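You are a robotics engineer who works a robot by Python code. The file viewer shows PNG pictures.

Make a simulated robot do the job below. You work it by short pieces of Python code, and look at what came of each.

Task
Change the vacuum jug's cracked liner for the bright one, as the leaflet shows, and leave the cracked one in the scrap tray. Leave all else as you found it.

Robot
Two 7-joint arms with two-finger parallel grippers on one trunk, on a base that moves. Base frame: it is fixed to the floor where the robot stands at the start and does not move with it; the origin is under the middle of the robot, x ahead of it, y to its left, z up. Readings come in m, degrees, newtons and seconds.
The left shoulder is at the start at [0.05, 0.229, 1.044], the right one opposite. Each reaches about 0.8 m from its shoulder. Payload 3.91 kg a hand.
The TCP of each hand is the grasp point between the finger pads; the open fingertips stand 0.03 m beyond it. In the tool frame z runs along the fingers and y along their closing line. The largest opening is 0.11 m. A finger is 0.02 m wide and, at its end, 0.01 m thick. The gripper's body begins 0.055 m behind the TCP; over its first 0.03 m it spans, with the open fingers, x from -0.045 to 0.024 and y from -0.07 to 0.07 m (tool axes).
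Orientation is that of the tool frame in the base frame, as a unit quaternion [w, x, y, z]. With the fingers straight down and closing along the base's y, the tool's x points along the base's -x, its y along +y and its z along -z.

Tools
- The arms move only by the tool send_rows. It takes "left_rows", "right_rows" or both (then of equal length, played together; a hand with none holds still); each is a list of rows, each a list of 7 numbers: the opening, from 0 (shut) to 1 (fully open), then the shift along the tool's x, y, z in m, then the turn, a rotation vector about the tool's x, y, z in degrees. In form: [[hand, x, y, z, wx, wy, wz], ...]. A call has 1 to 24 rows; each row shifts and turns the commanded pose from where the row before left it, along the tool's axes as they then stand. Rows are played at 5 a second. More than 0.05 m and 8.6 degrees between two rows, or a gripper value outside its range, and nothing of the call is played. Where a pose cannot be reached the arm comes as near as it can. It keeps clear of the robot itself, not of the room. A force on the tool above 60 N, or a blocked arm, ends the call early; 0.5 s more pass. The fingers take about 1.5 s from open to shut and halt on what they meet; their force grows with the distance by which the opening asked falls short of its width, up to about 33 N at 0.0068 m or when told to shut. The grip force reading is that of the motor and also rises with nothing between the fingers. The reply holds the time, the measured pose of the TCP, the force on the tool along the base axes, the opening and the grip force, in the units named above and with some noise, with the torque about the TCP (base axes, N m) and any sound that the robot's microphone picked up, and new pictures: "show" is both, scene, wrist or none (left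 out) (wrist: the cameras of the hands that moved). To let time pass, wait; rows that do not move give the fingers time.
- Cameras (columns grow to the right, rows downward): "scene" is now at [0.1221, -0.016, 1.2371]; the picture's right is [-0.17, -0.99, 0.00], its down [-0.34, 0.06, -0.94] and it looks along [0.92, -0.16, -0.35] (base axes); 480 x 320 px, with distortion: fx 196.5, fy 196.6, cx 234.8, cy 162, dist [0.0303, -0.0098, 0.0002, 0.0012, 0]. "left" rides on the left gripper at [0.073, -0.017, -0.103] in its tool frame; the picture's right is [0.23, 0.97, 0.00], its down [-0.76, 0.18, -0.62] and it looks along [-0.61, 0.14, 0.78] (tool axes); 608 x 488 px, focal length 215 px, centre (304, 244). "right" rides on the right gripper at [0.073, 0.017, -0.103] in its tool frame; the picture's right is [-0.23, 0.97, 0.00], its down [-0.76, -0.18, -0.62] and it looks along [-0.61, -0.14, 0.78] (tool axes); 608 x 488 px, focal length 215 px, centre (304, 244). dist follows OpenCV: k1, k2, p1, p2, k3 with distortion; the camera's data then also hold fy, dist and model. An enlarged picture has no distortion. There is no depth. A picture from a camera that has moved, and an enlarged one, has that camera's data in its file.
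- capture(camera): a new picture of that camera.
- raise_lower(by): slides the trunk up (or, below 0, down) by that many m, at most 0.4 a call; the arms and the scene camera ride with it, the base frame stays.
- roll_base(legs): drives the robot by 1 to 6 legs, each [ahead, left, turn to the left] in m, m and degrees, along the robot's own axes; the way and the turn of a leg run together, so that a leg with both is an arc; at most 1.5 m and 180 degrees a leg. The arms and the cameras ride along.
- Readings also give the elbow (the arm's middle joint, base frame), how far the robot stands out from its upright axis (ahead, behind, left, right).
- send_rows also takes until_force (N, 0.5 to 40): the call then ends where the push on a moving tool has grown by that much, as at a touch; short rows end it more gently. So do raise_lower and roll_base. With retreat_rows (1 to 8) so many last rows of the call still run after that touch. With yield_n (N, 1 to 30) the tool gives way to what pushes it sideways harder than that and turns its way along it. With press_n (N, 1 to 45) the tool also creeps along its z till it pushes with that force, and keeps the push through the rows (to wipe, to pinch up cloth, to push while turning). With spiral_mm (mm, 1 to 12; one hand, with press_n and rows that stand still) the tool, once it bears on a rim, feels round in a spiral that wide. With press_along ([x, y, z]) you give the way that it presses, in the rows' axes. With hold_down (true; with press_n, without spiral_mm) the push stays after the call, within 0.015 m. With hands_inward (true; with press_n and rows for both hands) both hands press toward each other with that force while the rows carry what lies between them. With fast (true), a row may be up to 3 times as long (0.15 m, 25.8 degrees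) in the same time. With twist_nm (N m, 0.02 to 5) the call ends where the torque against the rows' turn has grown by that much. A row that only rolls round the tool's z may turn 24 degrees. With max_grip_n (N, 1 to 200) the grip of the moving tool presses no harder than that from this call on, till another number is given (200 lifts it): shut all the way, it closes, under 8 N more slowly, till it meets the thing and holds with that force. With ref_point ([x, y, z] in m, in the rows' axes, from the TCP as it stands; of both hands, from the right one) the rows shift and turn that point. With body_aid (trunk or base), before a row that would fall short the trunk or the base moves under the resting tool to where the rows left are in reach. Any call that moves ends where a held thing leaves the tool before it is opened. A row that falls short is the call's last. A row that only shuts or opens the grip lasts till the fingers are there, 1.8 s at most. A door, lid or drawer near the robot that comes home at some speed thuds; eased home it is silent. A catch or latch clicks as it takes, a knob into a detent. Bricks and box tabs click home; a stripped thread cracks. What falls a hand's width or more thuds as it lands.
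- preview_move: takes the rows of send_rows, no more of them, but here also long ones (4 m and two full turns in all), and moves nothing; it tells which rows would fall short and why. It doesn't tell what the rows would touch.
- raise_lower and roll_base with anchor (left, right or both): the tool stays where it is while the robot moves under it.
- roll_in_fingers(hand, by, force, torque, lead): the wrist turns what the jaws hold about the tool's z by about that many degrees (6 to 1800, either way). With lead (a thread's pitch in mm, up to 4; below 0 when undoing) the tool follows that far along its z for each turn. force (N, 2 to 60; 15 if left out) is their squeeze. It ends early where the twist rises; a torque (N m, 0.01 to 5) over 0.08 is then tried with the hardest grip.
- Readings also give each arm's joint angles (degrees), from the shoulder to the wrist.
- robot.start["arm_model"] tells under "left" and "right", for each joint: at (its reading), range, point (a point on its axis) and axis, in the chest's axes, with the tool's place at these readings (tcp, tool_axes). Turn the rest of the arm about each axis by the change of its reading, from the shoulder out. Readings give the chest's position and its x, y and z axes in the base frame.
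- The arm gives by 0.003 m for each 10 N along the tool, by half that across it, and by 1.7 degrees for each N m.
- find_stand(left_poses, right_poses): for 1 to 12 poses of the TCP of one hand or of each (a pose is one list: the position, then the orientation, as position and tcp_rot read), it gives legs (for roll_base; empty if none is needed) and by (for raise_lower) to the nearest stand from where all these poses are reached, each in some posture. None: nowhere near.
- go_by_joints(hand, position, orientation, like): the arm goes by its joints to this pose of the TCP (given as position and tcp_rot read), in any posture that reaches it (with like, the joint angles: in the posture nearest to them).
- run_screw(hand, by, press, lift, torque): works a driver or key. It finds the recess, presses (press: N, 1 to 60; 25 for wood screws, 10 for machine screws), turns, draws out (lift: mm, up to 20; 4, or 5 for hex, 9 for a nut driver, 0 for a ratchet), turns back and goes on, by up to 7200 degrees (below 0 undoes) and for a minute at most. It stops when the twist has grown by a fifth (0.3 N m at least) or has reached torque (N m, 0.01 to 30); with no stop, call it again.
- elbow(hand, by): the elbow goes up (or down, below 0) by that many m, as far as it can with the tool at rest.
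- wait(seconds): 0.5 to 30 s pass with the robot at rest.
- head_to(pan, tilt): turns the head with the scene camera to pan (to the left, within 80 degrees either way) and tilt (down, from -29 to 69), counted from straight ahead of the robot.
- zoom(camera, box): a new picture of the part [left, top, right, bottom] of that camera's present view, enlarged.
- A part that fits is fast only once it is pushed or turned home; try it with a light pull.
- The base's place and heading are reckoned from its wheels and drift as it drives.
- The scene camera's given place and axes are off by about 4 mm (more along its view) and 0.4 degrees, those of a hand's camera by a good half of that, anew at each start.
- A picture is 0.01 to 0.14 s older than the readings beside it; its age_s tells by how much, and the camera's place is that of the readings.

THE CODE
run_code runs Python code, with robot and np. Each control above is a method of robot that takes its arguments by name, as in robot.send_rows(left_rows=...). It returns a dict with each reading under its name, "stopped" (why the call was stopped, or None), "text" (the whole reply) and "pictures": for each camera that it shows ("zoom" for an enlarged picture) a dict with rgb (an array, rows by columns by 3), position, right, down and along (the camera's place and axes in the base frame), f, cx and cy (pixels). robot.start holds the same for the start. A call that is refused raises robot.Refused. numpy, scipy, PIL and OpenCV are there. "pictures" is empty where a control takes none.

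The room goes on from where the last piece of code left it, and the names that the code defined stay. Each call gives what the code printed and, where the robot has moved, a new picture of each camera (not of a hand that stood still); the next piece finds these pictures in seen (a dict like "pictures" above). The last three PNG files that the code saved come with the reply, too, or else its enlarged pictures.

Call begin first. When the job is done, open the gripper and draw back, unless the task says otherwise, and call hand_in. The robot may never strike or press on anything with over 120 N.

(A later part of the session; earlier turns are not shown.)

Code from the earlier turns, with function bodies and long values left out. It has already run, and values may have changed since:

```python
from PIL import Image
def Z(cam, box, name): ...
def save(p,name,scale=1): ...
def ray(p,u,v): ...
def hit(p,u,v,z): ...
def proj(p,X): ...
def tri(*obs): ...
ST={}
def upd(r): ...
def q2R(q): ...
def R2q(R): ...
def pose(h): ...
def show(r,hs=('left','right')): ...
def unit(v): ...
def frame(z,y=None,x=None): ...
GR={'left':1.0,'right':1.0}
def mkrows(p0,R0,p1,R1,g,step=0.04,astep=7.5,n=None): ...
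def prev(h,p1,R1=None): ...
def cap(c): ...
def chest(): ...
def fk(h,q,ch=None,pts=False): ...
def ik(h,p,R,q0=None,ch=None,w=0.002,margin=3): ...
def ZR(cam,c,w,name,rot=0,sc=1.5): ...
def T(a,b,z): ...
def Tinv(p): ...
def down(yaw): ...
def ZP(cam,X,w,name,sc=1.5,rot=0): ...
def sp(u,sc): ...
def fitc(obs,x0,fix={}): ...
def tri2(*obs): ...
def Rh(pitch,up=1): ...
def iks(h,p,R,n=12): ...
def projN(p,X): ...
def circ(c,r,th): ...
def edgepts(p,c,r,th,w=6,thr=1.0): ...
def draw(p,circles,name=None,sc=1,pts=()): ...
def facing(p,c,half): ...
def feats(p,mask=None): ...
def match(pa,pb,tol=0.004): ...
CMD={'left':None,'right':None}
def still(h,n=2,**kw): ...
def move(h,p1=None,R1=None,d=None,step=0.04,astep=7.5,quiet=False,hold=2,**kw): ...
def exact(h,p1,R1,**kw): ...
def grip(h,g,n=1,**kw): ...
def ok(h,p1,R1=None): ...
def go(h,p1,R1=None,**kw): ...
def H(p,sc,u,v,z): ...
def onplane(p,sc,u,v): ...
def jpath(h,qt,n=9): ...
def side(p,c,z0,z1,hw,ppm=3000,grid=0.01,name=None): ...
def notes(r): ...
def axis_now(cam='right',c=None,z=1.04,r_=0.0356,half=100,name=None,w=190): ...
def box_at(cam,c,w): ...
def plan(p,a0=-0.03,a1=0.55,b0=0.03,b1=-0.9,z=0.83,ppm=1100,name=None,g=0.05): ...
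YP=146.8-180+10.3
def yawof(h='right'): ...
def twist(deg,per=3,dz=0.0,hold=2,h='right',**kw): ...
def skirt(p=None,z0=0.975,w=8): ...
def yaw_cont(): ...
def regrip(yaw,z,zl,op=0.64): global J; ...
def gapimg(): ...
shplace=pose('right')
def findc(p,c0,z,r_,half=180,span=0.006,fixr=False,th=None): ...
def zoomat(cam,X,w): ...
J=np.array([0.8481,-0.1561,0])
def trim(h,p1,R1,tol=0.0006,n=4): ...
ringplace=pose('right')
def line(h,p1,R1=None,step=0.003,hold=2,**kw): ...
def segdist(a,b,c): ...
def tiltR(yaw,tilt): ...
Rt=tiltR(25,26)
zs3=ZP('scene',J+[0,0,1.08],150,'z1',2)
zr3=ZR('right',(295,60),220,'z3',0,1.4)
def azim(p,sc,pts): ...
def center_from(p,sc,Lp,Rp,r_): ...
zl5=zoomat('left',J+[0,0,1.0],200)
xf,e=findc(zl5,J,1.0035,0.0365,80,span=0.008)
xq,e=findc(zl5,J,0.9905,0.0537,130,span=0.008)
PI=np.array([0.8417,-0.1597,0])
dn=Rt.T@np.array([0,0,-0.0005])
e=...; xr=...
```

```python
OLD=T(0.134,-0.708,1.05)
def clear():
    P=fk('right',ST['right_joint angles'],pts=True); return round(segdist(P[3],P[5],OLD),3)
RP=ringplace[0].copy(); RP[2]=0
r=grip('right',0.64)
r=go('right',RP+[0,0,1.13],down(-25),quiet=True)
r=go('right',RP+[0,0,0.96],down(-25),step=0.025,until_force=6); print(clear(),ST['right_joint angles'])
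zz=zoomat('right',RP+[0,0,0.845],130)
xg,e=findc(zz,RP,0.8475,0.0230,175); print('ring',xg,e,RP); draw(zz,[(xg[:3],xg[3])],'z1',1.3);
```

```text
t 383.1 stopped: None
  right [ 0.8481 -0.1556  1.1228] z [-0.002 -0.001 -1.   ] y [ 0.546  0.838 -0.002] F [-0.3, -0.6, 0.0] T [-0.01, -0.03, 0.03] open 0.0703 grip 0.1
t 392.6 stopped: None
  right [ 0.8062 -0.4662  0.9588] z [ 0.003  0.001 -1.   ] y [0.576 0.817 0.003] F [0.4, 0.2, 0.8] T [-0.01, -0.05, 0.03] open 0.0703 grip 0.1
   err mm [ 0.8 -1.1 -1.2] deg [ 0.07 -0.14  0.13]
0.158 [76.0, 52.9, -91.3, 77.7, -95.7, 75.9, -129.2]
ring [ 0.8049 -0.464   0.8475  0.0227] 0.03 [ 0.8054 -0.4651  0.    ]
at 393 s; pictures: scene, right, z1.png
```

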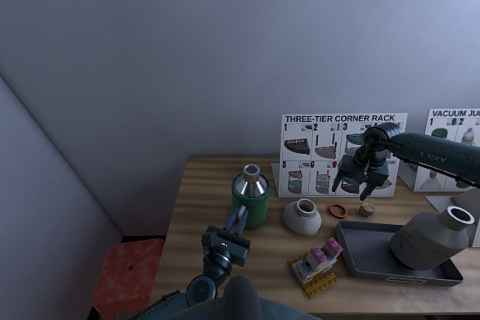

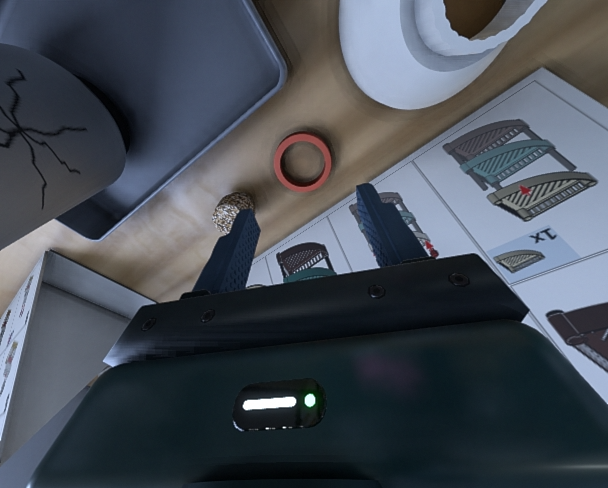

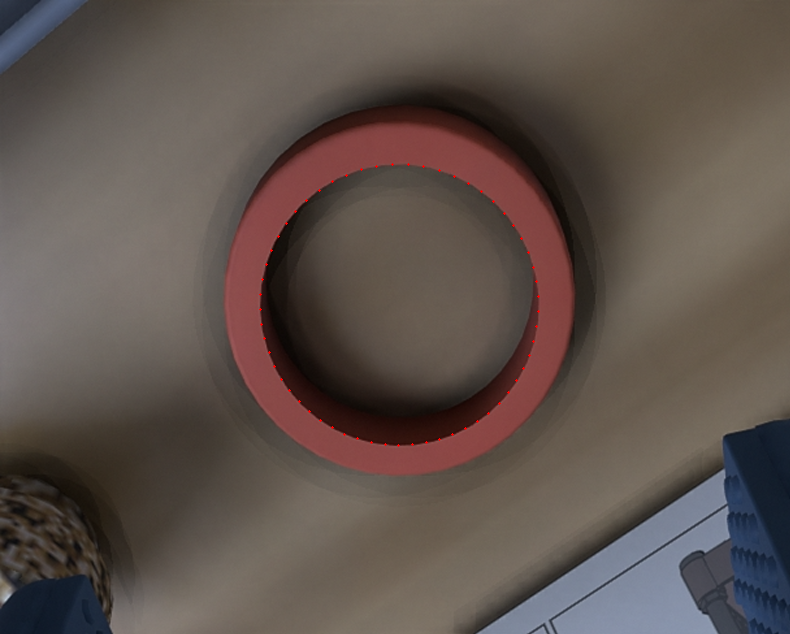

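```python
RPt=np.array([0.8046,-0.4650,0])
CMD['right']=None
r=move('right',RPt+[0,0,0.885],down(-25),step=0.008,until_force=4,quiet=True); print(clear())
CMD['right']=None
r=move('right',RPt+[0,0,0.8675],down(-25),step=0.003,until_force=3,hold=3); print(clear())
r=grip('right',0.0,max_grip_n=7); r=show(still('right',3),('right',))
r=grip('right',0.0,max_grip_n=16); r=show(still('right',3),('right',))
CMD['right']=None; rg=pose('right')
r=move('right',RPt+[0,0,0.95],down(-25),step=0.015,quiet=True)
r=move('right',RPt+[0,0,1.12],down(-25),quiet=True)
r=go('right',J+[0,0,1.12],down(YP),quiet=True)
r=exact('right',np.array([0.847,-0.1565,1.095]),down(YP))
def ringfit():
    p_,R_=pose('right'); zz=zoomat('right',p_+[0,0,-0.03],150)
    x,e=findc(zz,p_,p_[2]-(rg[0][2]-0.8475),0.0229,175,span=0.005); return zz,x,e
zz,xg,e=ringfit(); p_,R_=pose('right'); print('ring',xg,e,R_.T@(xg[:3]-p_))
xm,e=findc(zz,J,1.053,0.0164,60,th=facing(zz,J,70)+np.pi); print('mouth',xm,e)
xn,e=findc(zz,J,1.053,0.0225,60,th=facing(zz,J,45)+np.pi); print('neck',xn,e)
draw(zz,[(xg[:3],xg[3]),(xm[:3],xm[3]),(xn[:3],xn[3])],'z1',1.5)
z=ZR('left',(325,60),150,'z2',0,1.3)
```

```text
0.122
t 398.2 stopped: None
  right [ 0.805  -0.4647  0.8678] z [-0.003 -0.003 -1.   ] y [ 0.579  0.815 -0.004] F [-0.2, -0.5, 0.2] T [-0.02, -0.01, 0.02] open 0.0703 grip 0.0
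   err mm [0.4 0.3 0.3] deg [-0.18  0.18 -0.08]
0.116
t 399.4 stopped: None
  right [ 0.8049 -0.4646  0.8679] z [-0.003 -0.003 -1.   ] y [ 0.579  0.815 -0.004] F [0.3, 0.1, -0.1] T [-0.03, 0.01, 0.01] open 0.057 grip 7.4
t 400.1 stopped: None
  right [ 0.8049 -0.4646  0.8679] z [-0.003 -0.003 -1.   ] y [ 0.579  0.815 -0.004] F [0.2, 0.5, 0.2] T [0.0, 0.02, -0.01] open 0.0572 grip 7.5
t 400.6 stopped: None
  right [ 0.8049 -0.4646  0.8679] z [-0.003 -0.003 -1.   ] y [ 0.579  0.815 -0.004] F [1.1, -0.8, -0.2] T [-0.03, 0.0, -0.03] open 0.057 grip 15.5
t 401.3 stopped: None
  right [ 0.8049 -0.4646  0.8679] z [-0.003 -0.003 -1.   ] y [ 0.579  0.815 -0.004] F [-0.7, -0.3, 0.3] T [-0.01, -0.01, 0.01] open 0.057 grip 15.3
t 408.4 stopped: None
  right [ 0.8461 -0.1561  1.0951] z [ 0.006 -0.002 -1.   ] y [0.545 0.839 0.002] F [-0.5, -1.2, 0.4] T [0.01, 0.0, 0.01] open 0.057 grip 15.7
   err mm [-0.9  0.4  0.1] deg [-0.1  -0.33  0.21]
ring [ 0.8465 -0.1545  1.0747  0.0228] 0.08 [0.0007 0.0016 0.0204]
mouth [ 0.8468 -0.1558  1.053   0.0166] 0.17
neck [ 0.8465 -0.1557  1.053   0.0226] 0.06
at 408 s; pictures: scene, right, z1.png, z2.png
```

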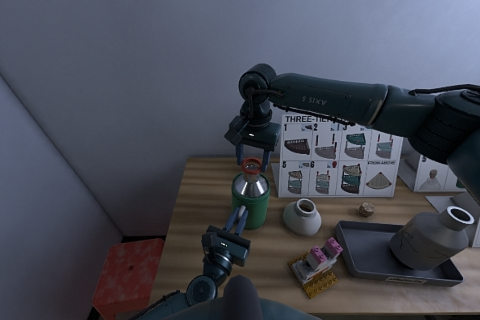

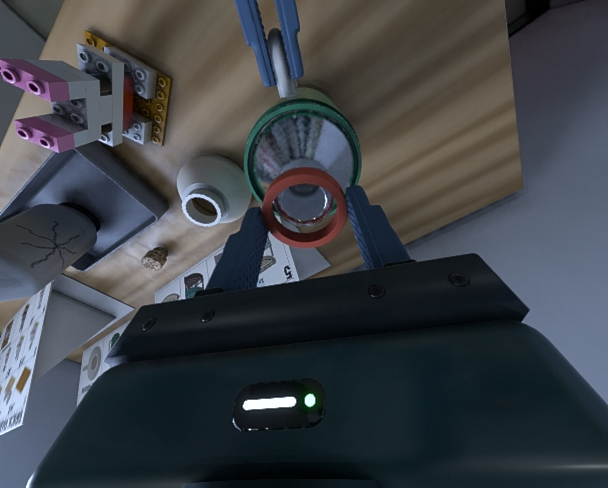

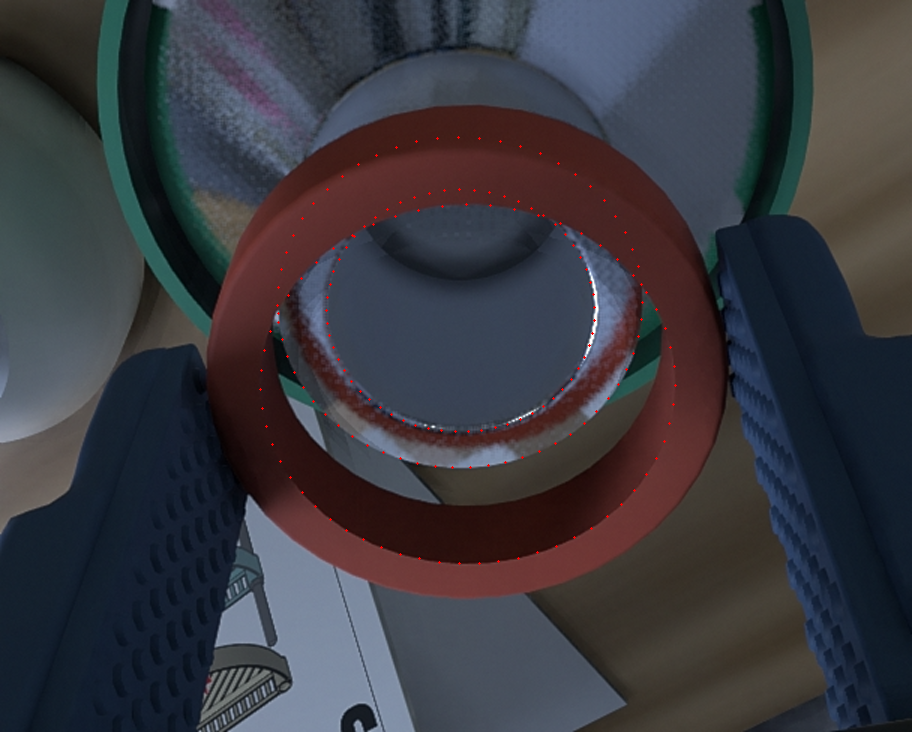

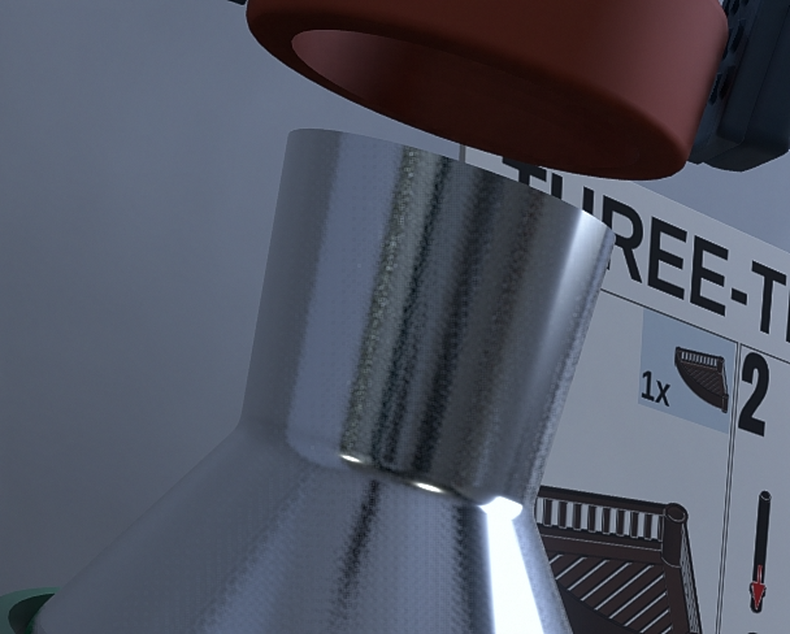

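```python
def wrow(h,dw,hold=3,n=1,**kw):
    d=pose(h)[1].T@np.array(dw,float)/n
    r=upd(robot.send_rows(**{h+'_rows':[[GR[h],*map(float,d),0,0,0]]*n+[[GR[h],0,0,0,0,0,0]]*hold},**kw)); CMD[h]=None; notes(r); return r
def reloff():
    zz,xg,e=ringfit()
    xm,e2=findc(zz,xg,1.053,0.0165,60,span=0.004,th=facing(zz,J,80)+np.pi,fixr=True)
    return (xm-xg)[:2],zz,xg,xm,e,e2
wrow('right',[0,-0.001,-0.0065],n=3)
for i in range(6):
    d,zz,xg,xm,e,e2=reloff(); print(pose('right')[0],'offset mm',(d*1000).round(2),e,e2,ST['right_ft_force'])
    if np.linalg.norm(d)<0.00045: break
    wrow('right',[d[0]*0.7,d[1]*0.7,0.5*(1.0885-pose('right')[0][2])])
draw(zz,[(xg[:3],xg[3]),(xm[:3],xm[3])],'z1',1.3)
z=ZR('left',(325,60),150,'z2',0,1.3)
r=wrow('right',[0,0,-0.012],n=12,until_force=3); show(r,('right',))
z=ZR('left',(325,60),150,'z3',0,1.3)
```

```text
[ 0.8459 -0.1565  1.0908] offset mm [ 0.81 -2.02] 0.1 0.25 [-0.2, 0.2, -0.2]
[ 0.8468 -0.1588  1.0899] offset mm [ 0.4  -0.04] 0.11 0.24 [-0.6, -0.3, -0.1]
t 413.8 stopped: None
  right [ 0.8472 -0.1563  1.0776] z [ 0.006 -0.002 -1.   ] y [0.545 0.839 0.002] F [-0.3, -0.7, 0.2] T [0.02, 0.01, -0.03] open 0.057 grip 15.4
at 414 s; pictures: scene, right, z1.png, z2.png, z3.png
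```

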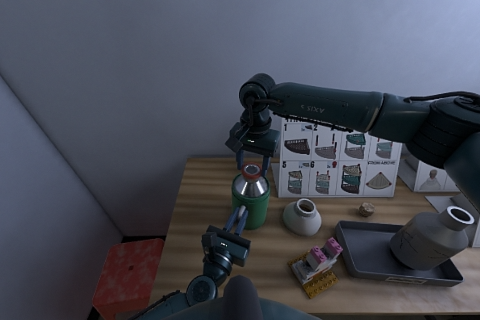

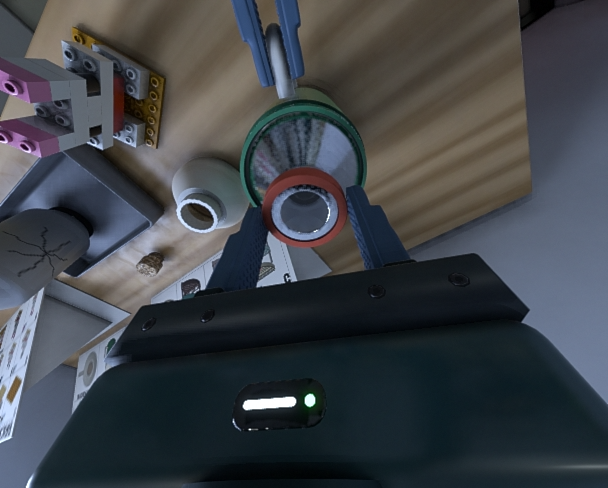

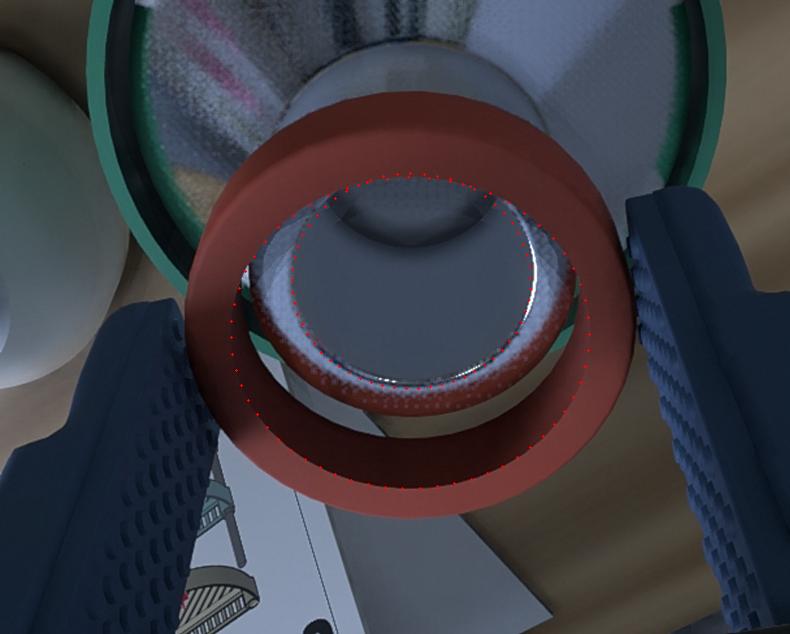

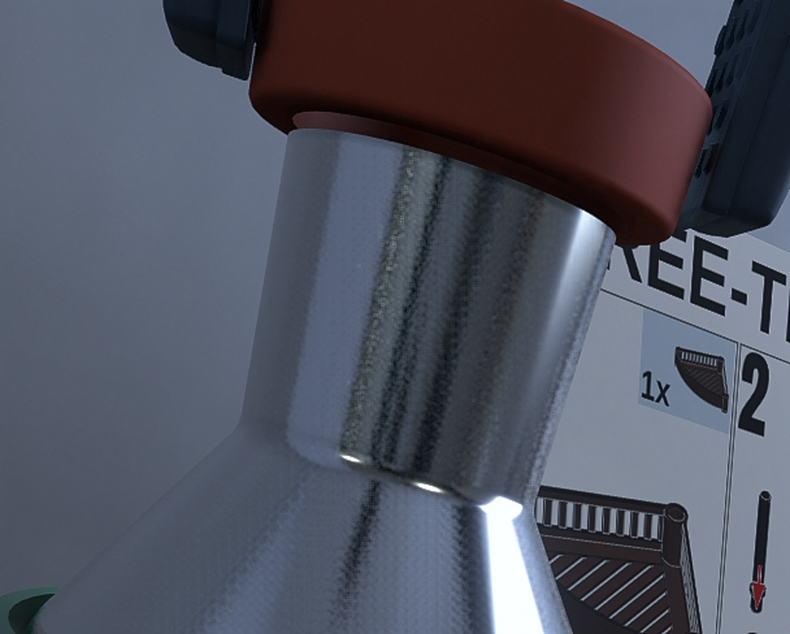

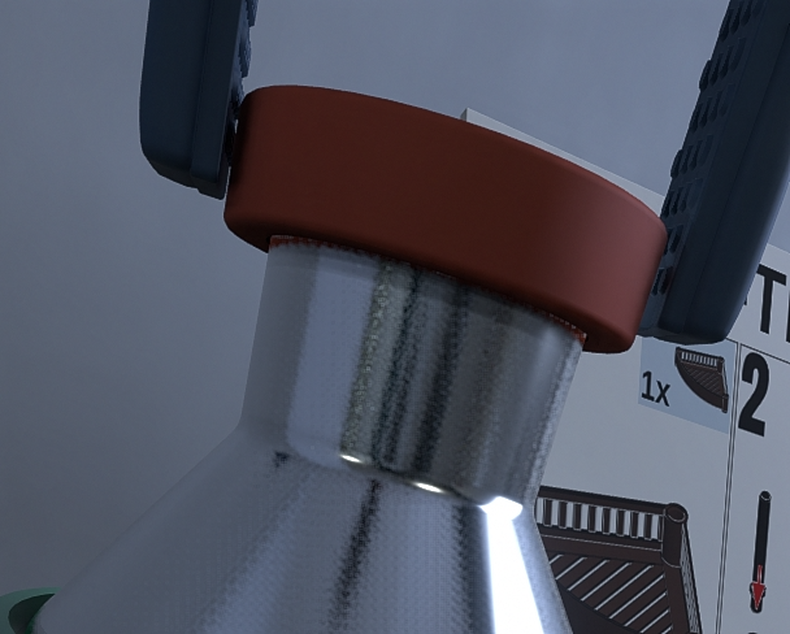

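```python
r=wrow('right',[0,0,-0.016],n=8,until_force=4); show(r,('right',))
if not r['stopped']:
    r=wrow('right',[0,0,-0.014],n=14,until_force=3.5); show(r,('right',))
z=ZR('left',(320,80),200,'z3',0,1.3)
if pose('right')[0][2]<1.056:
    r=grip('right',0.66,max_grip_n=200)
    r=move('right',d=[0,0,0.07],step=0.012)
    z=ZR('left',(320,80),200,'z2',0,1.3)
    zz=zoomat('right',J+[0,0,1.02],180)
    xn,e=findc(zz,J,1.053,0.0224,175); print('neck',xn,e)
    xr,e=findc(zz,J,0.991,0.0537,120); print('rim',xr,e)
    draw(zz,[(xn[:3],xn[3]),(xr[:3],xr[3])],'z1',1.3)
```

```text
t 416.2 stopped: None
  right [ 0.847  -0.1583  1.0609] z [ 0.004 -0.001 -1.   ] y [0.545 0.839 0.001] F [-1.4, 0.6, 0.0] T [0.02, 0.01, 0.0] open 0.057 grip 15.3
  NOTE: ["stopped in row 9 (right hand): the force on the tool changed by as much as was asked; the commanded pose now lies on the row's line, as far along as the tool got"]
t 418.6 stopped: stopped in row 9 (right hand): the force on the tool changed by as much as was asked; the commanded pose now lies on the row's line, as far along as the tool got
  right [ 0.8464 -0.158   1.055 ] z [ 0.004 -0.001 -1.   ] y [0.545 0.839 0.001] F [0.0, 0.0, 0.4] T [0.01, 0.01, 0.04] open 0.057 grip 15.3
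t 419.1 stopped: None
  right [ 0.8464 -0.1581  1.055 ] z [ 0.004 -0.001 -1.   ] y [0.545 0.839 0.001] F [-0.3, -0.6, -0.6] T [-0.02, -0.02, 0.02] open 0.0732 grip 0.0
t 420.8 stopped: None
  right [ 0.8463 -0.1581  1.1259] z [ 0.006 -0.002 -1.   ] y [0.545 0.839 0.002] F [0.1, 0.4, 0.5] T [-0.01, -0.01, -0.02] open 0.0732 grip 0.0
   err mm [-0.1  0.   0.9] deg [-0.03 -0.11 -0.  ]
neck [ 0.847  -0.1568  1.053   0.0225] 0.14
rim [ 0.847  -0.1578  0.991   0.0538] 0.04
at 421 s; pictures: scene, right, z3.png, z2.png, z1.png
```

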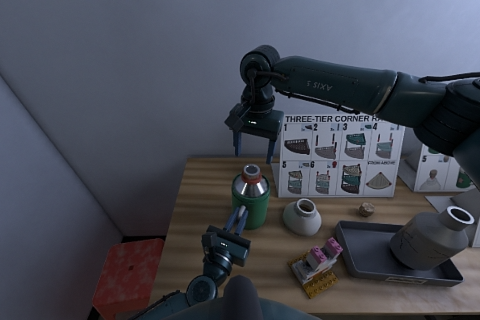

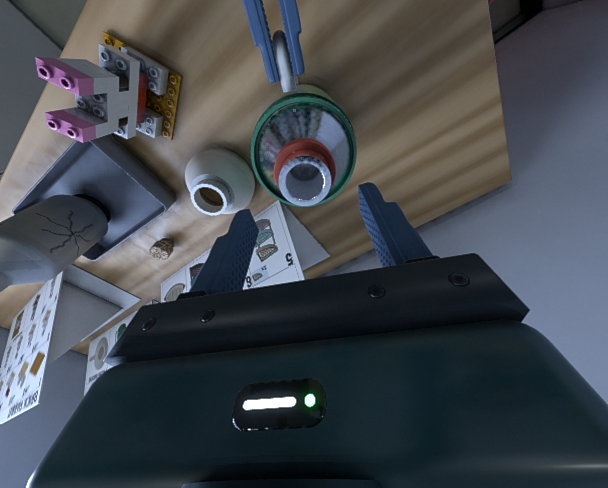

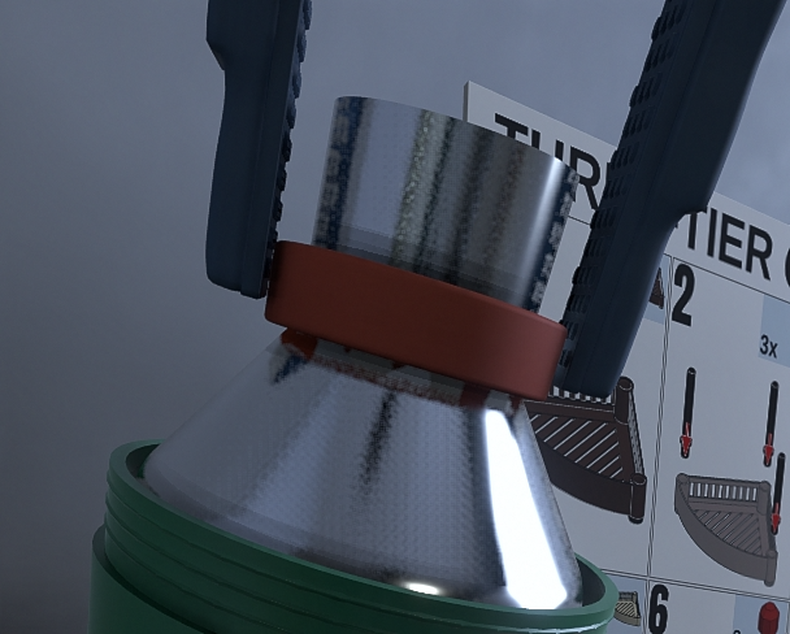

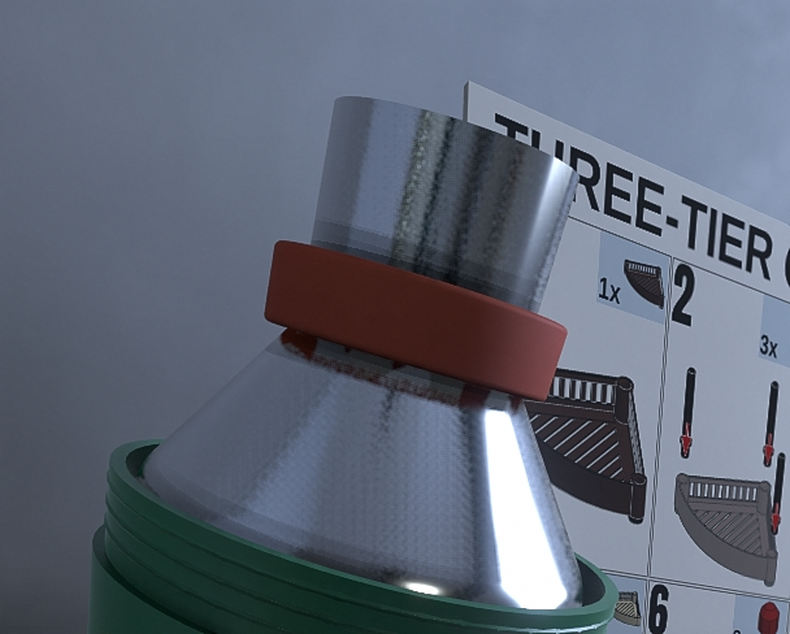

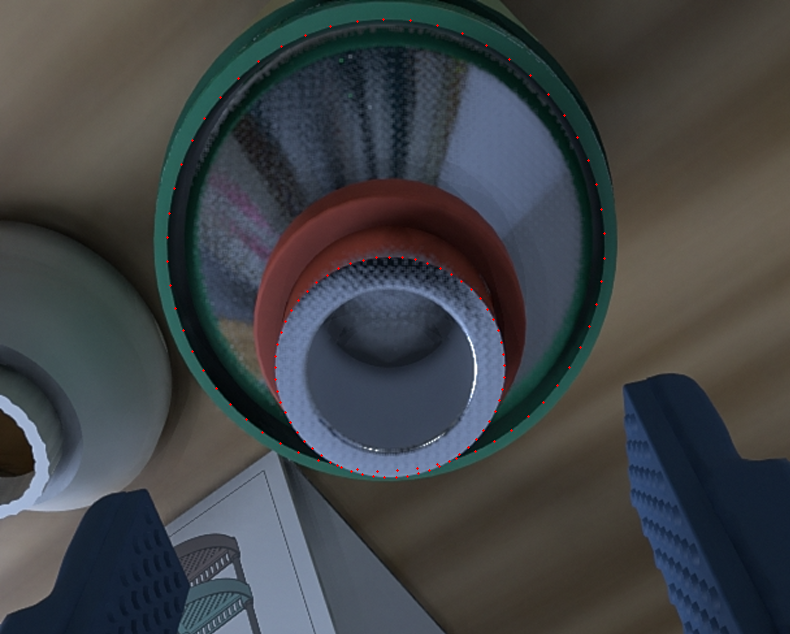

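```python
SP=shplace[0].copy(); SP[2]=0
r=go('right',SP+[0,0,1.125],down(-20),quiet=True)
r=go('right',SP+[0,0,0.985],down(-20),step=0.02,quiet=True)
zz=zoomat('right',SP+[0,0,0.89],200)
xs,e=findc(zz,SP,0.8965,0.0357,90); print('ledge',xs,e,SP)
SPt=np.array([xs[0],xs[1],0])-0.001*down(-20)[:,1]
CMD['right']=None
r=move('right',SPt+[0,0,0.9275],down(-20),step=0.006,until_force=4,hold=3)
trim('right',SPt+[0,0,0.9275],down(-20),tol=0.0009,n=2)
r=grip('right',0.0,max_grip_n=8); r=show(still('right',3),('right',))
r=grip('right',0.0,max_grip_n=200); r=show(still('right',3),('right',))
sg=pose('right'); CMD['right']=None
r=move('right',SPt+[0,0,0.96],down(-20),step=0.008,quiet=True)
r=move('right',SPt+[0,0,1.175],down(-20),step=0.025,quiet=True)
p_,R_=pose('right'); zz=zoomat('right',p_+[0,0,-0.03],200)
xs,e=findc(zz,p_,p_[2]-(sg[0][2]-0.8965),0.0357,70); SO=R_.T@(xs[:3]-p_); print('ledge',xs,e,SO)
draw(zz,[(xs[:3],xs[3])],'z1',1.3);
```

```text
ledge [ 0.7964 -0.3257  0.8965  0.0353] 0.2 [ 0.7993 -0.3273  0.    ]
t 427.6 stopped: None
  right [ 0.7952 -0.3274  0.9268] z [ 0.004 -0.001 -1.   ] y [0.509 0.861 0.001] F [-0.3, 0.2, 0.2] T [-0.04, -0.01, -0.02] open 0.0732 grip 0.0
   err mm [-0.7 -0.9 -0.7] deg [-0.06 -0.22 -0.3 ]
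trim 1 err mm [ 0.3 -0.4 -0.4] deg [ 0.06  0.22 -0.08] F [0.3, 0.3, -0.3]
t 431.0 stopped: None
  right [ 0.7962 -0.3269  0.9273] z [-0.004  0.001 -1.   ] y [ 0.506  0.863 -0.001] F [0.2, 0.2, -0.2] T [0.01, 0.0, -0.02] open 0.0576 grip 5.8
t 431.7 stopped: None
  right [ 0.7962 -0.3269  0.9273] z [-0.004  0.001 -1.   ] y [ 0.506  0.863 -0.001] F [-0.6, -0.7, -0.1] T [-0.02, -0.01, -0.01] open 0.0576 grip 6.7
t 432.4 stopped: None
  right [ 0.7962 -0.3269  0.9273] z [-0.004  0.001 -1.   ] y [ 0.506  0.863 -0.001] F [0.0, -0.4, -0.4] T [-0.03, 0.03, 0.02] open 0.0568 grip 31.7
t 433.1 stopped: None
  right [ 0.7962 -0.3269  0.9273] z [-0.004  0.001 -1.   ] y [ 0.506  0.863 -0.001] F [0.6, 0.9, 0.4] T [-0.02, 0.02, 0.01] open 0.0568 grip 32.3
ledge [ 0.7953 -0.3244  1.1456  0.0353] 0.11 [-0.0004  0.0011  0.0308]
at 437 s; pictures: scene, right, z1.png
```

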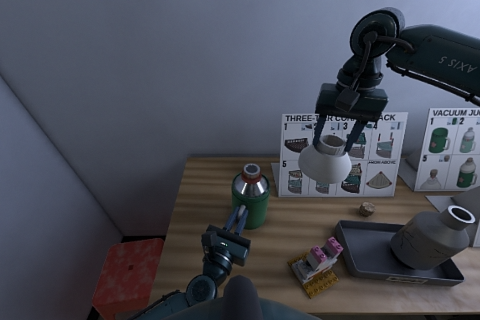

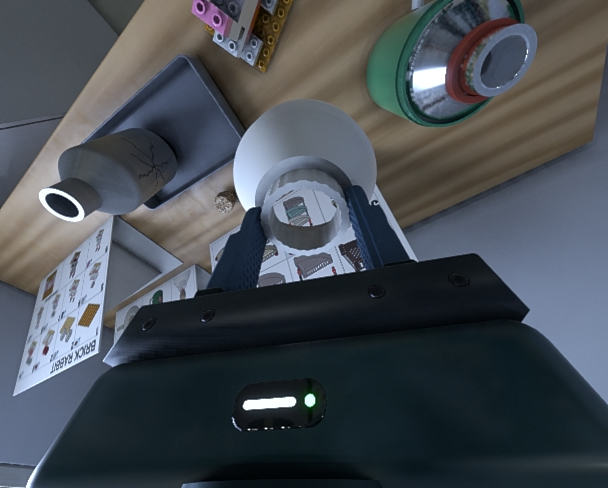

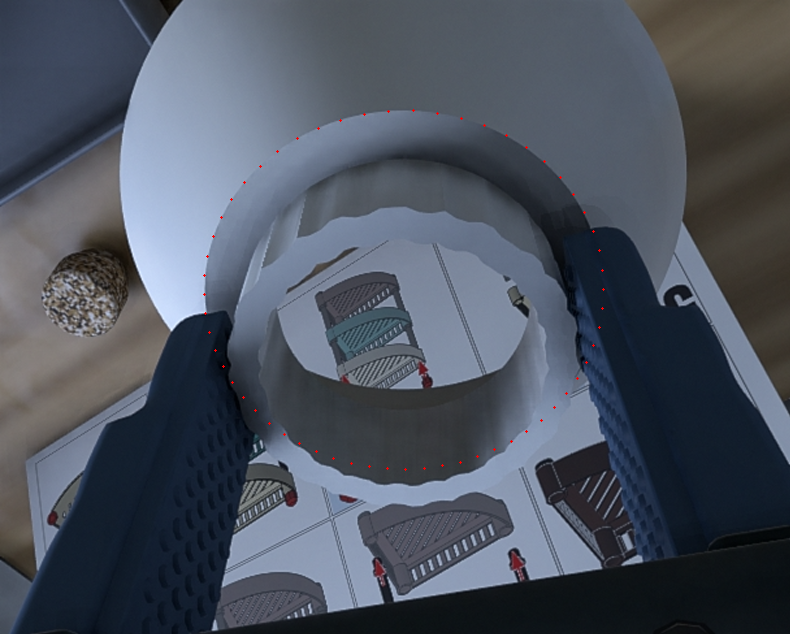

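```python
J=np.array([0.8468,-0.1572,0]); YS=36
r=go('right',J+[0,0,1.175],down(-20),step=0.025,quiet=True)
r=exact('right',J+[0,0,1.165],down(YS)); print(ST['right_joint angles'])
r=move('right',J+[0,0,1.10],down(YS),step=0.006,until_force=3,hold=3)
trim('right',J+[0,0,1.096],down(YS),tol=0.001,n=3)
z=ZR('left',(315,120),190,'z2',0,1.3); side(z,J,0.96,1.03,0.075,ppm=6000,grid=0.005,name='s1')
p_,R_=pose('right'); zz=zoomat('right',p_+[0,0,-0.035],150)
xs,e=findc(zz,p_,p_[2]-0.0323,0.0357,70); print('ledge',xs,e)
xm,e2=findc(zz,J,1.053,0.0165,60,span=0.004,th=facing(zz,J,80)+np.pi,fixr=True); print('mouth',xm,e2)
draw(zz,[(xs[:3],xs[3]),(xm[:3],xm[3])],'z1',1.3);
```

```text
t 442.2 stopped: None
  right [ 0.8465 -0.1574  1.1651] z [-0.002 -0.    -1.   ] y [-0.433  0.901  0.   ] F [-0.8, 0.1, 0.1] T [0.0, 0.0, 0.01] open 0.0568 grip 31.2
   err mm [-0.3 -0.2  0.1] deg [-0.03  0.11 -0.05]
[96.1, 16.8, -83.8, 78.7, -85.7, 98.9, -152.9]
t 445.6 stopped: None
  right [ 0.8474 -0.1562  1.101 ] z [ 0.006 -0.001 -1.   ] y [-0.433  0.901 -0.003] F [0.7, 0.1, -0.5] T [-0.04, -0.01, -0.01] open 0.0568 grip 31.7
   err mm [0.6 1.  1. ] deg [-0.04 -0.36 -0.05]
trim 2 err mm [ 0.2 -0.3  0.2] deg [ 0.09  0.14 -0.16] F [-0.1, -0.1, 0.0]
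ledge [ 0.8485 -0.1547  1.0639  0.0357] 0.1
mouth [ 0.8479 -0.1549  1.053   0.0165] 0.22
at 447 s; pictures: scene, right, z2.png, s1.png, z1.png
```

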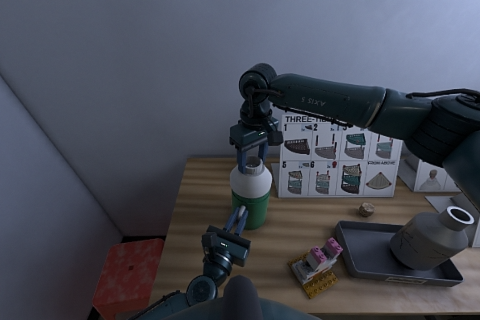

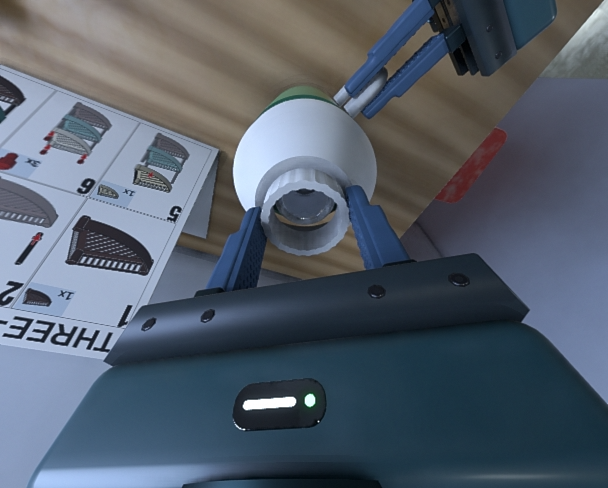

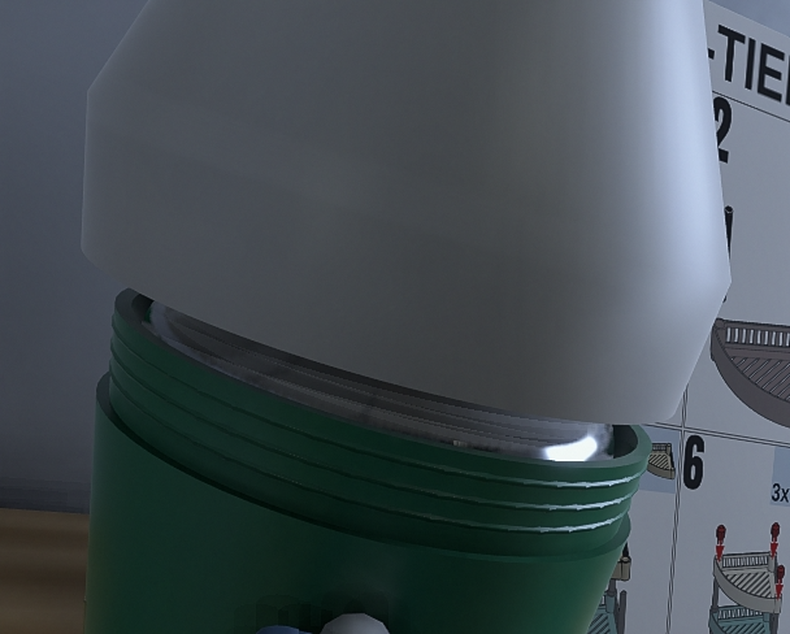

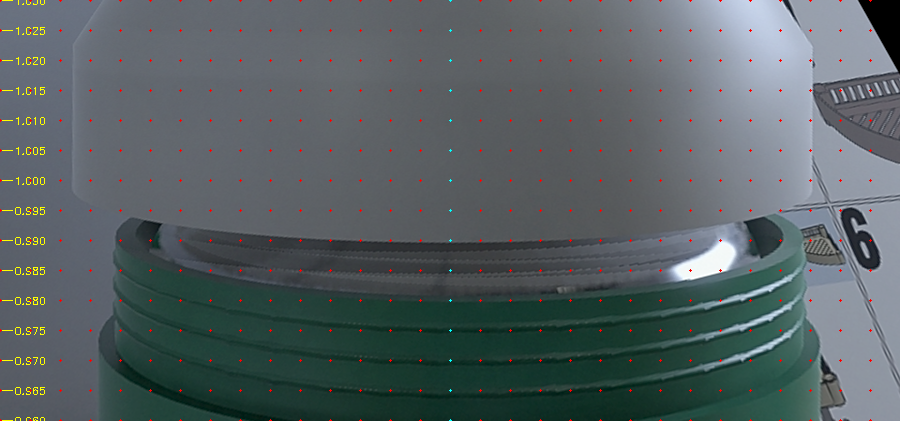

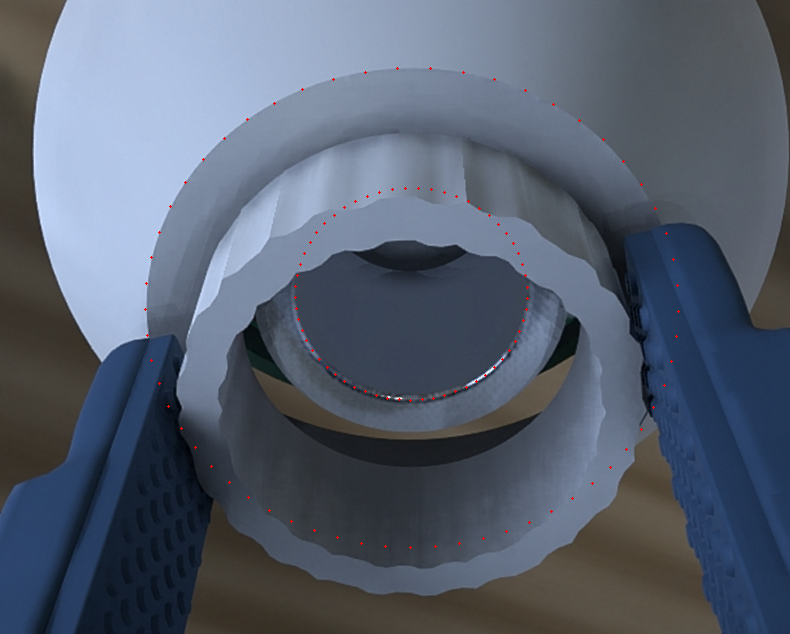

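```python
def lat():
    z=robot.zoom(camera='left',box=[220,44,410,196])['pictures']['zoom']; return z
r=wrow('right',[-0.0012,-0.0017,-0.006],n=4)
z=lat(); a=side(z,J,0.96,1.03,0.075,ppm=6000,grid=0.005); print(pose('right')[0],ST['right_ft_force'])
r=wrow('right',[0,0,-0.016],n=16,until_force=3.5); show(r)
z=lat(); b=side(z,J,0.96,1.03,0.075,ppm=6000,grid=0.005)
Image.fromarray(np.vstack([a,b])).save('s1.png')
```

```text
[ 0.8458 -0.1581  1.0919] [1.0, 0.3, 3.9]
  NOTE: ["stopped in row 4 (right hand): the force on the tool changed by as much as was asked; the commanded pose now lies on the row's line, as far along as the tool got"]
t 450.2 stopped: stopped in row 4 (right hand): the force on the tool changed by as much as was asked; the commanded pose now lies on the row's line, as far along as the tool got
  left [ 0.763  -0.1041  0.9561] z [ 0.838 -0.546 -0.003] y [-0.546 -0.838 -0.001] F [0.2, -0.5, -0.5] T [0.01, 0.0, 0.01] open 0.0137 grip 32.4
  right [ 0.8456 -0.158   1.0919] z [-0.004  0.007 -1.   ] y [-0.431  0.902  0.008] F [-0.3, -0.5, 0.3] T [0.0, 0.02, -0.03] open 0.0568 grip 32.1
at 450 s; pictures: scene, right, s1.png
```

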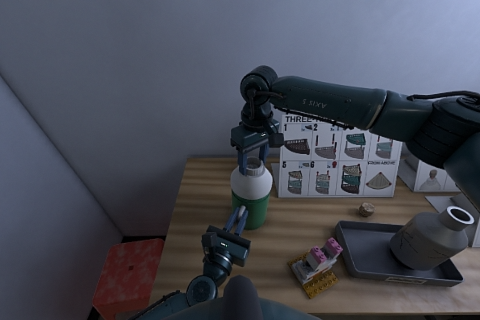

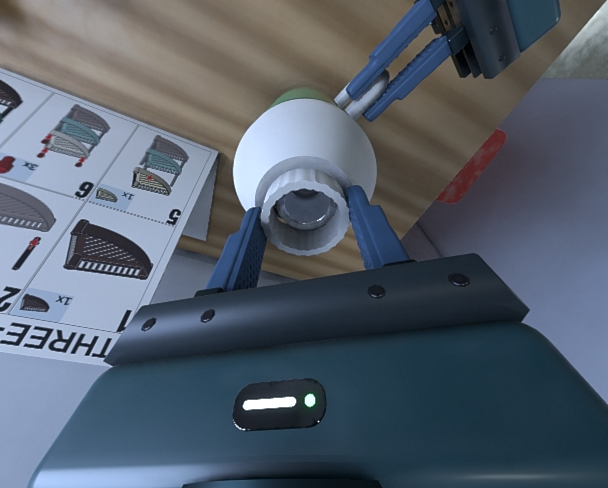

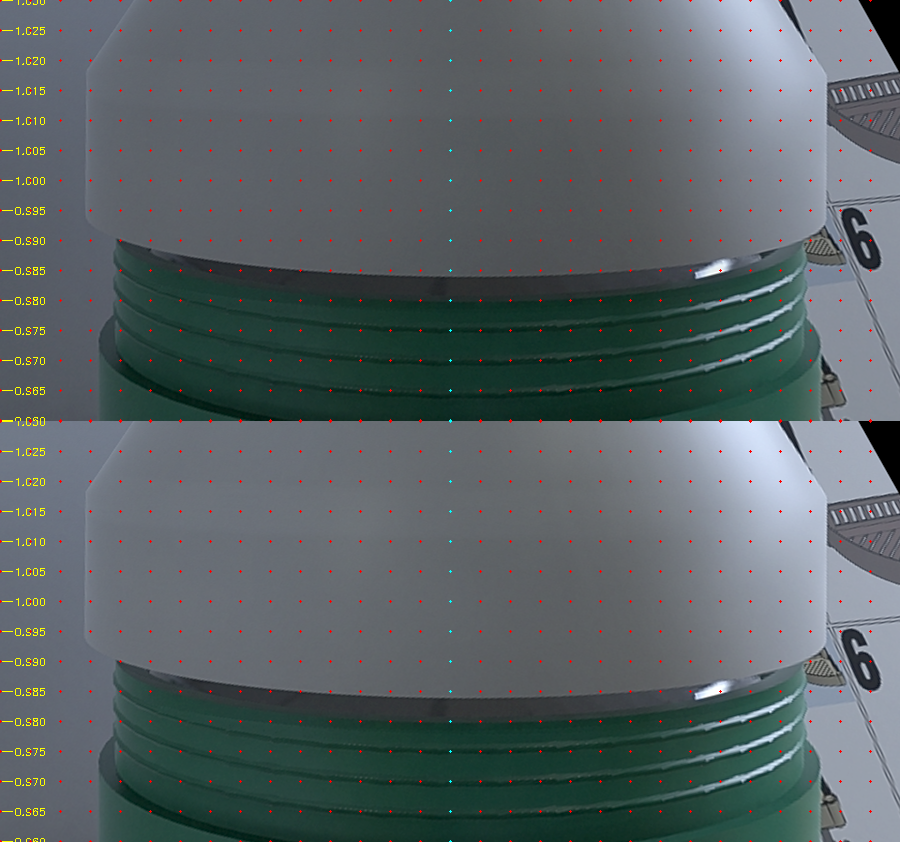

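```python
def shoff(name=None):
    p_,R_=pose('right'); zz=zoomat('right',p_+[0,0,-0.03],130)
    xs,e=findc(zz,p_,p_[2]-0.0323,0.0357,70,span=0.004,fixr=True)
    xm,e2=findc(zz,xs,1.053,0.0165,60,span=0.003,th=facing(zz,J,80)+np.pi,fixr=True)
    if name: draw(zz,[(xs[:3],xs[3]),(xm[:3],xm[3]),(xm[:3],0.0225),(xs[:3]+[0,0,-0.004],0.0232)],name,1.6)
    return (xm-xs)[:2],e,e2
print(shoff('z1'))
```

```text
(array([0.0009, 0.0018]), 0.09, 0.21)
at 450 s; pictures: z1.png
```

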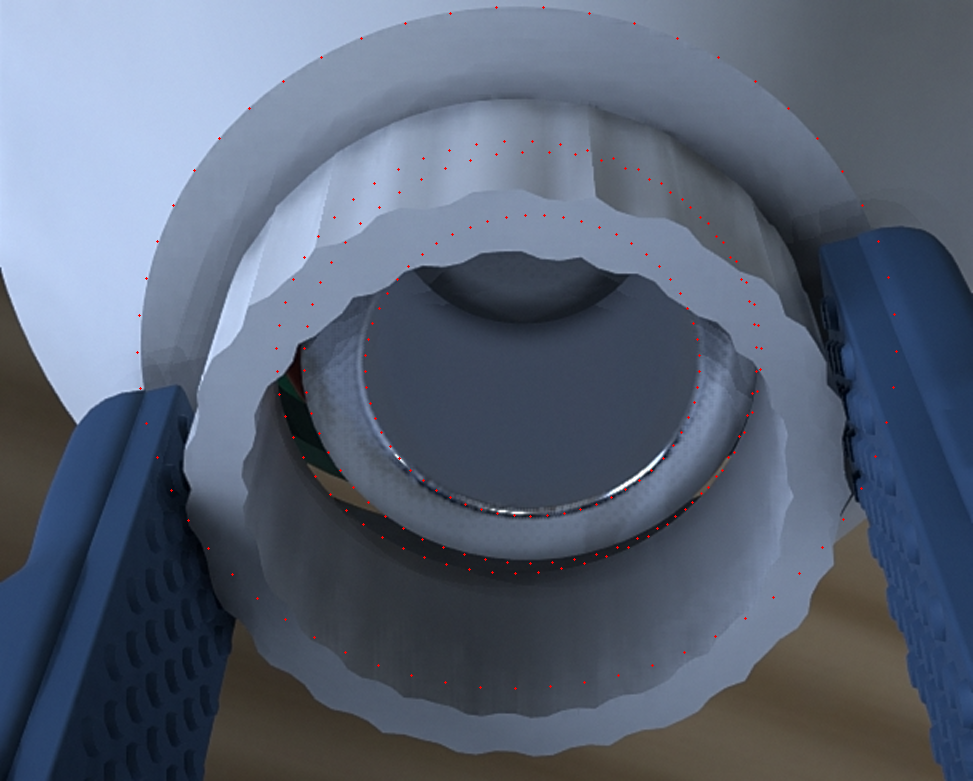

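```python
r=wrow('right',[0,0,0.002],n=2)
for i in range(5):
    d,e,e2=shoff(); print(pose('right')[0],'offset mm',(d*1000).round(2),e,e2,ST['right_ft_force'])
    if np.linalg.norm(d)<0.0005: break
    wrow('right',[d[0]*0.7,d[1]*0.7,0])
r=wrow('right',[0,0,1.0875-pose('right')[0][2]],n=7,until_force=3); show(r)
print(shoff('z1'))
z=lat(); b=side(z,J,0.96,1.03,0.075,ppm=6000,grid=0.005,name='s1')
```

```text
[ 0.8457 -0.159   1.0931] offset mm [1.12 1.85] 0.08 0.19 [0.4, 0.3, 0.1]
[ 0.8473 -0.1579  1.0942] offset mm [0.63 1.2 ] 0.08 0.22 [0.0, 0.7, -0.7]
[ 0.8466 -0.1561  1.0932] offset mm [0.   0.11] 0.05 0.27 [-0.4, 0.1, 0.2]
  NOTE: ["stopped in row 4 (right hand): the force on the tool changed by as much as was asked; the commanded pose now lies on the row's line, as far along as the tool got"]
t 454.4 stopped: stopped in row 4 (right hand): the force on the tool changed by as much as was asked; the commanded pose now lies on the row's line, as far along as the tool got
  left [ 0.763  -0.1041  0.9561] z [ 0.839 -0.544 -0.003] y [-0.544 -0.839 -0.001] F [-0.4, -0.6, 0.0] T [-0.02, 0.01, -0.01] open 0.0137 grip 32.7
  right [ 0.8478 -0.157   1.0921] z [-0.005  0.005 -1.   ] y [-0.429  0.903  0.007] F [0.2, -0.2, 0.1] T [-0.04, 0.01, 0.0] open 0.0568 grip 31.6
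(array([-0.0003,  0.0001]), 0.07, 0.25)
at 454 s; pictures: scene, z1.png, s1.png
```

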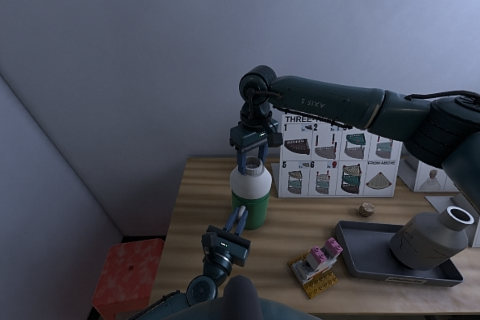

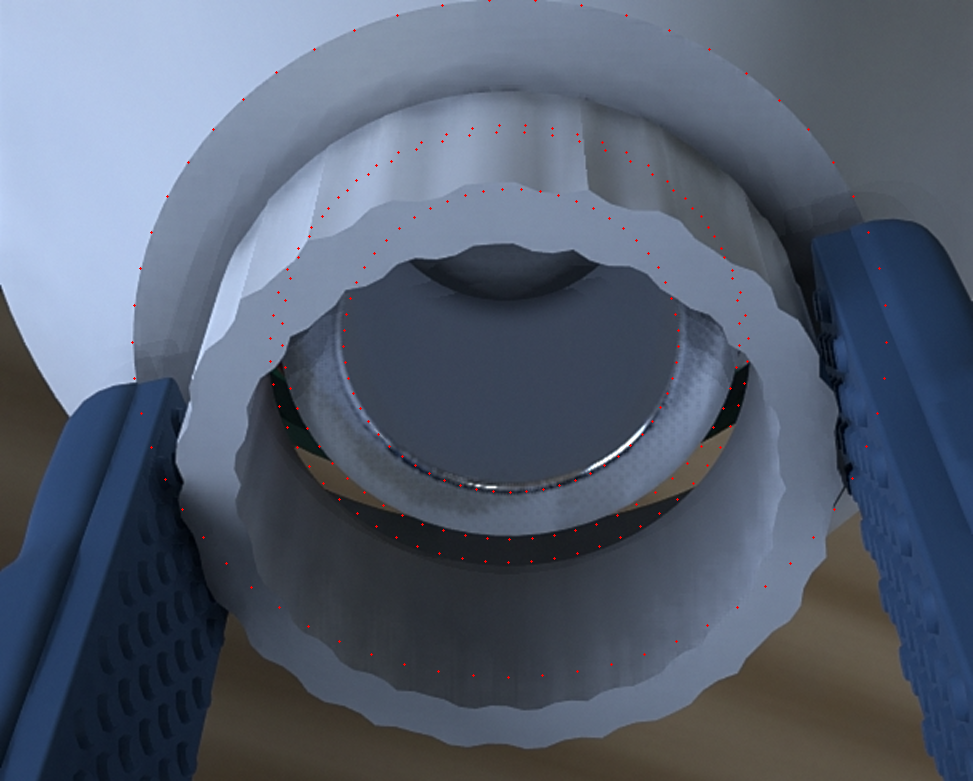

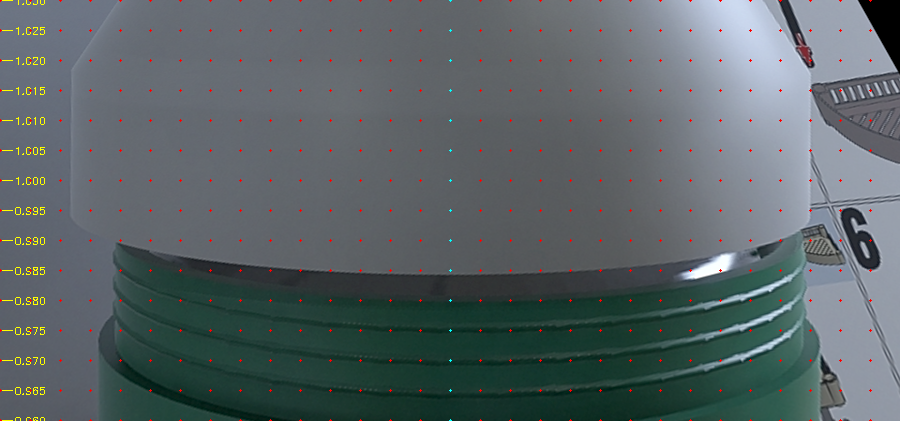

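```python
def meanFT(h='right',n=4):
    F=[];Tq=[]
    for i in range(n):
        r=upd(robot.wait(seconds=0.5)); F.append(r[h+'_ft_force']); Tq.append(r[h+'_wrist_torque'])
    return np.mean(F,0),np.mean(Tq,0)
F0,T0=meanFT(); print(F0,T0)
for i in range(3):
    r=wrow('right',[0,0,-0.001],n=2); F,Tq=meanFT(n=3); print(pose('right')[0],pose('right')[1][:2,2],F,Tq,'L',ST['left_ft_force'])
    if F[2]>6: break
dF=F-F0; dT=Tq-T0
for h_ in(-0.039,-0.098):
    # T = r x F
    ry=(dT[0]+h_*dF[1])/dF[2]; rx=(h_*dF[0]-dT[1])/dF[2]; print('depth',h_,'contact at',rx,ry)
z=lat(); b=side(z,J,0.96,1.03,0.075,ppm=6000,grid=0.005,name='s1')
z=ZP('scene',J+[0,0,1.02],80,'z1',2)
```

```text
[ 0.15  -0.3    0.025] [-0.0175  0.01    0.0125]
[ 0.8475 -0.1569  1.0921] [0.0035 0.0028] [ 0.0333 -0.0667  2.3667] [-0.0133  0.0533  0.0067] L [0.2, -0.4, 0.8]
[ 0.8475 -0.1569  1.0921] [0.0035 0.0028] [ 0.2    -0.1333  4.4667] [-0.05    0.0833 -0.01  ] L [-0.2, -0.1, 0.3]
[ 0.847  -0.1576  1.0919] [0.0054 0.0033] [ 1.2    -0.1667  6.2667] [-0.08    0.07    0.0067] L [-0.1, -0.1, 0.4]
depth -0.039 contact at -0.016173564753004004 -0.010846461949265689
depth -0.098 contact at -0.026098798397863818 -0.012106809078771697
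at 464 s; pictures: scene, left, s1.png, z1.png
```

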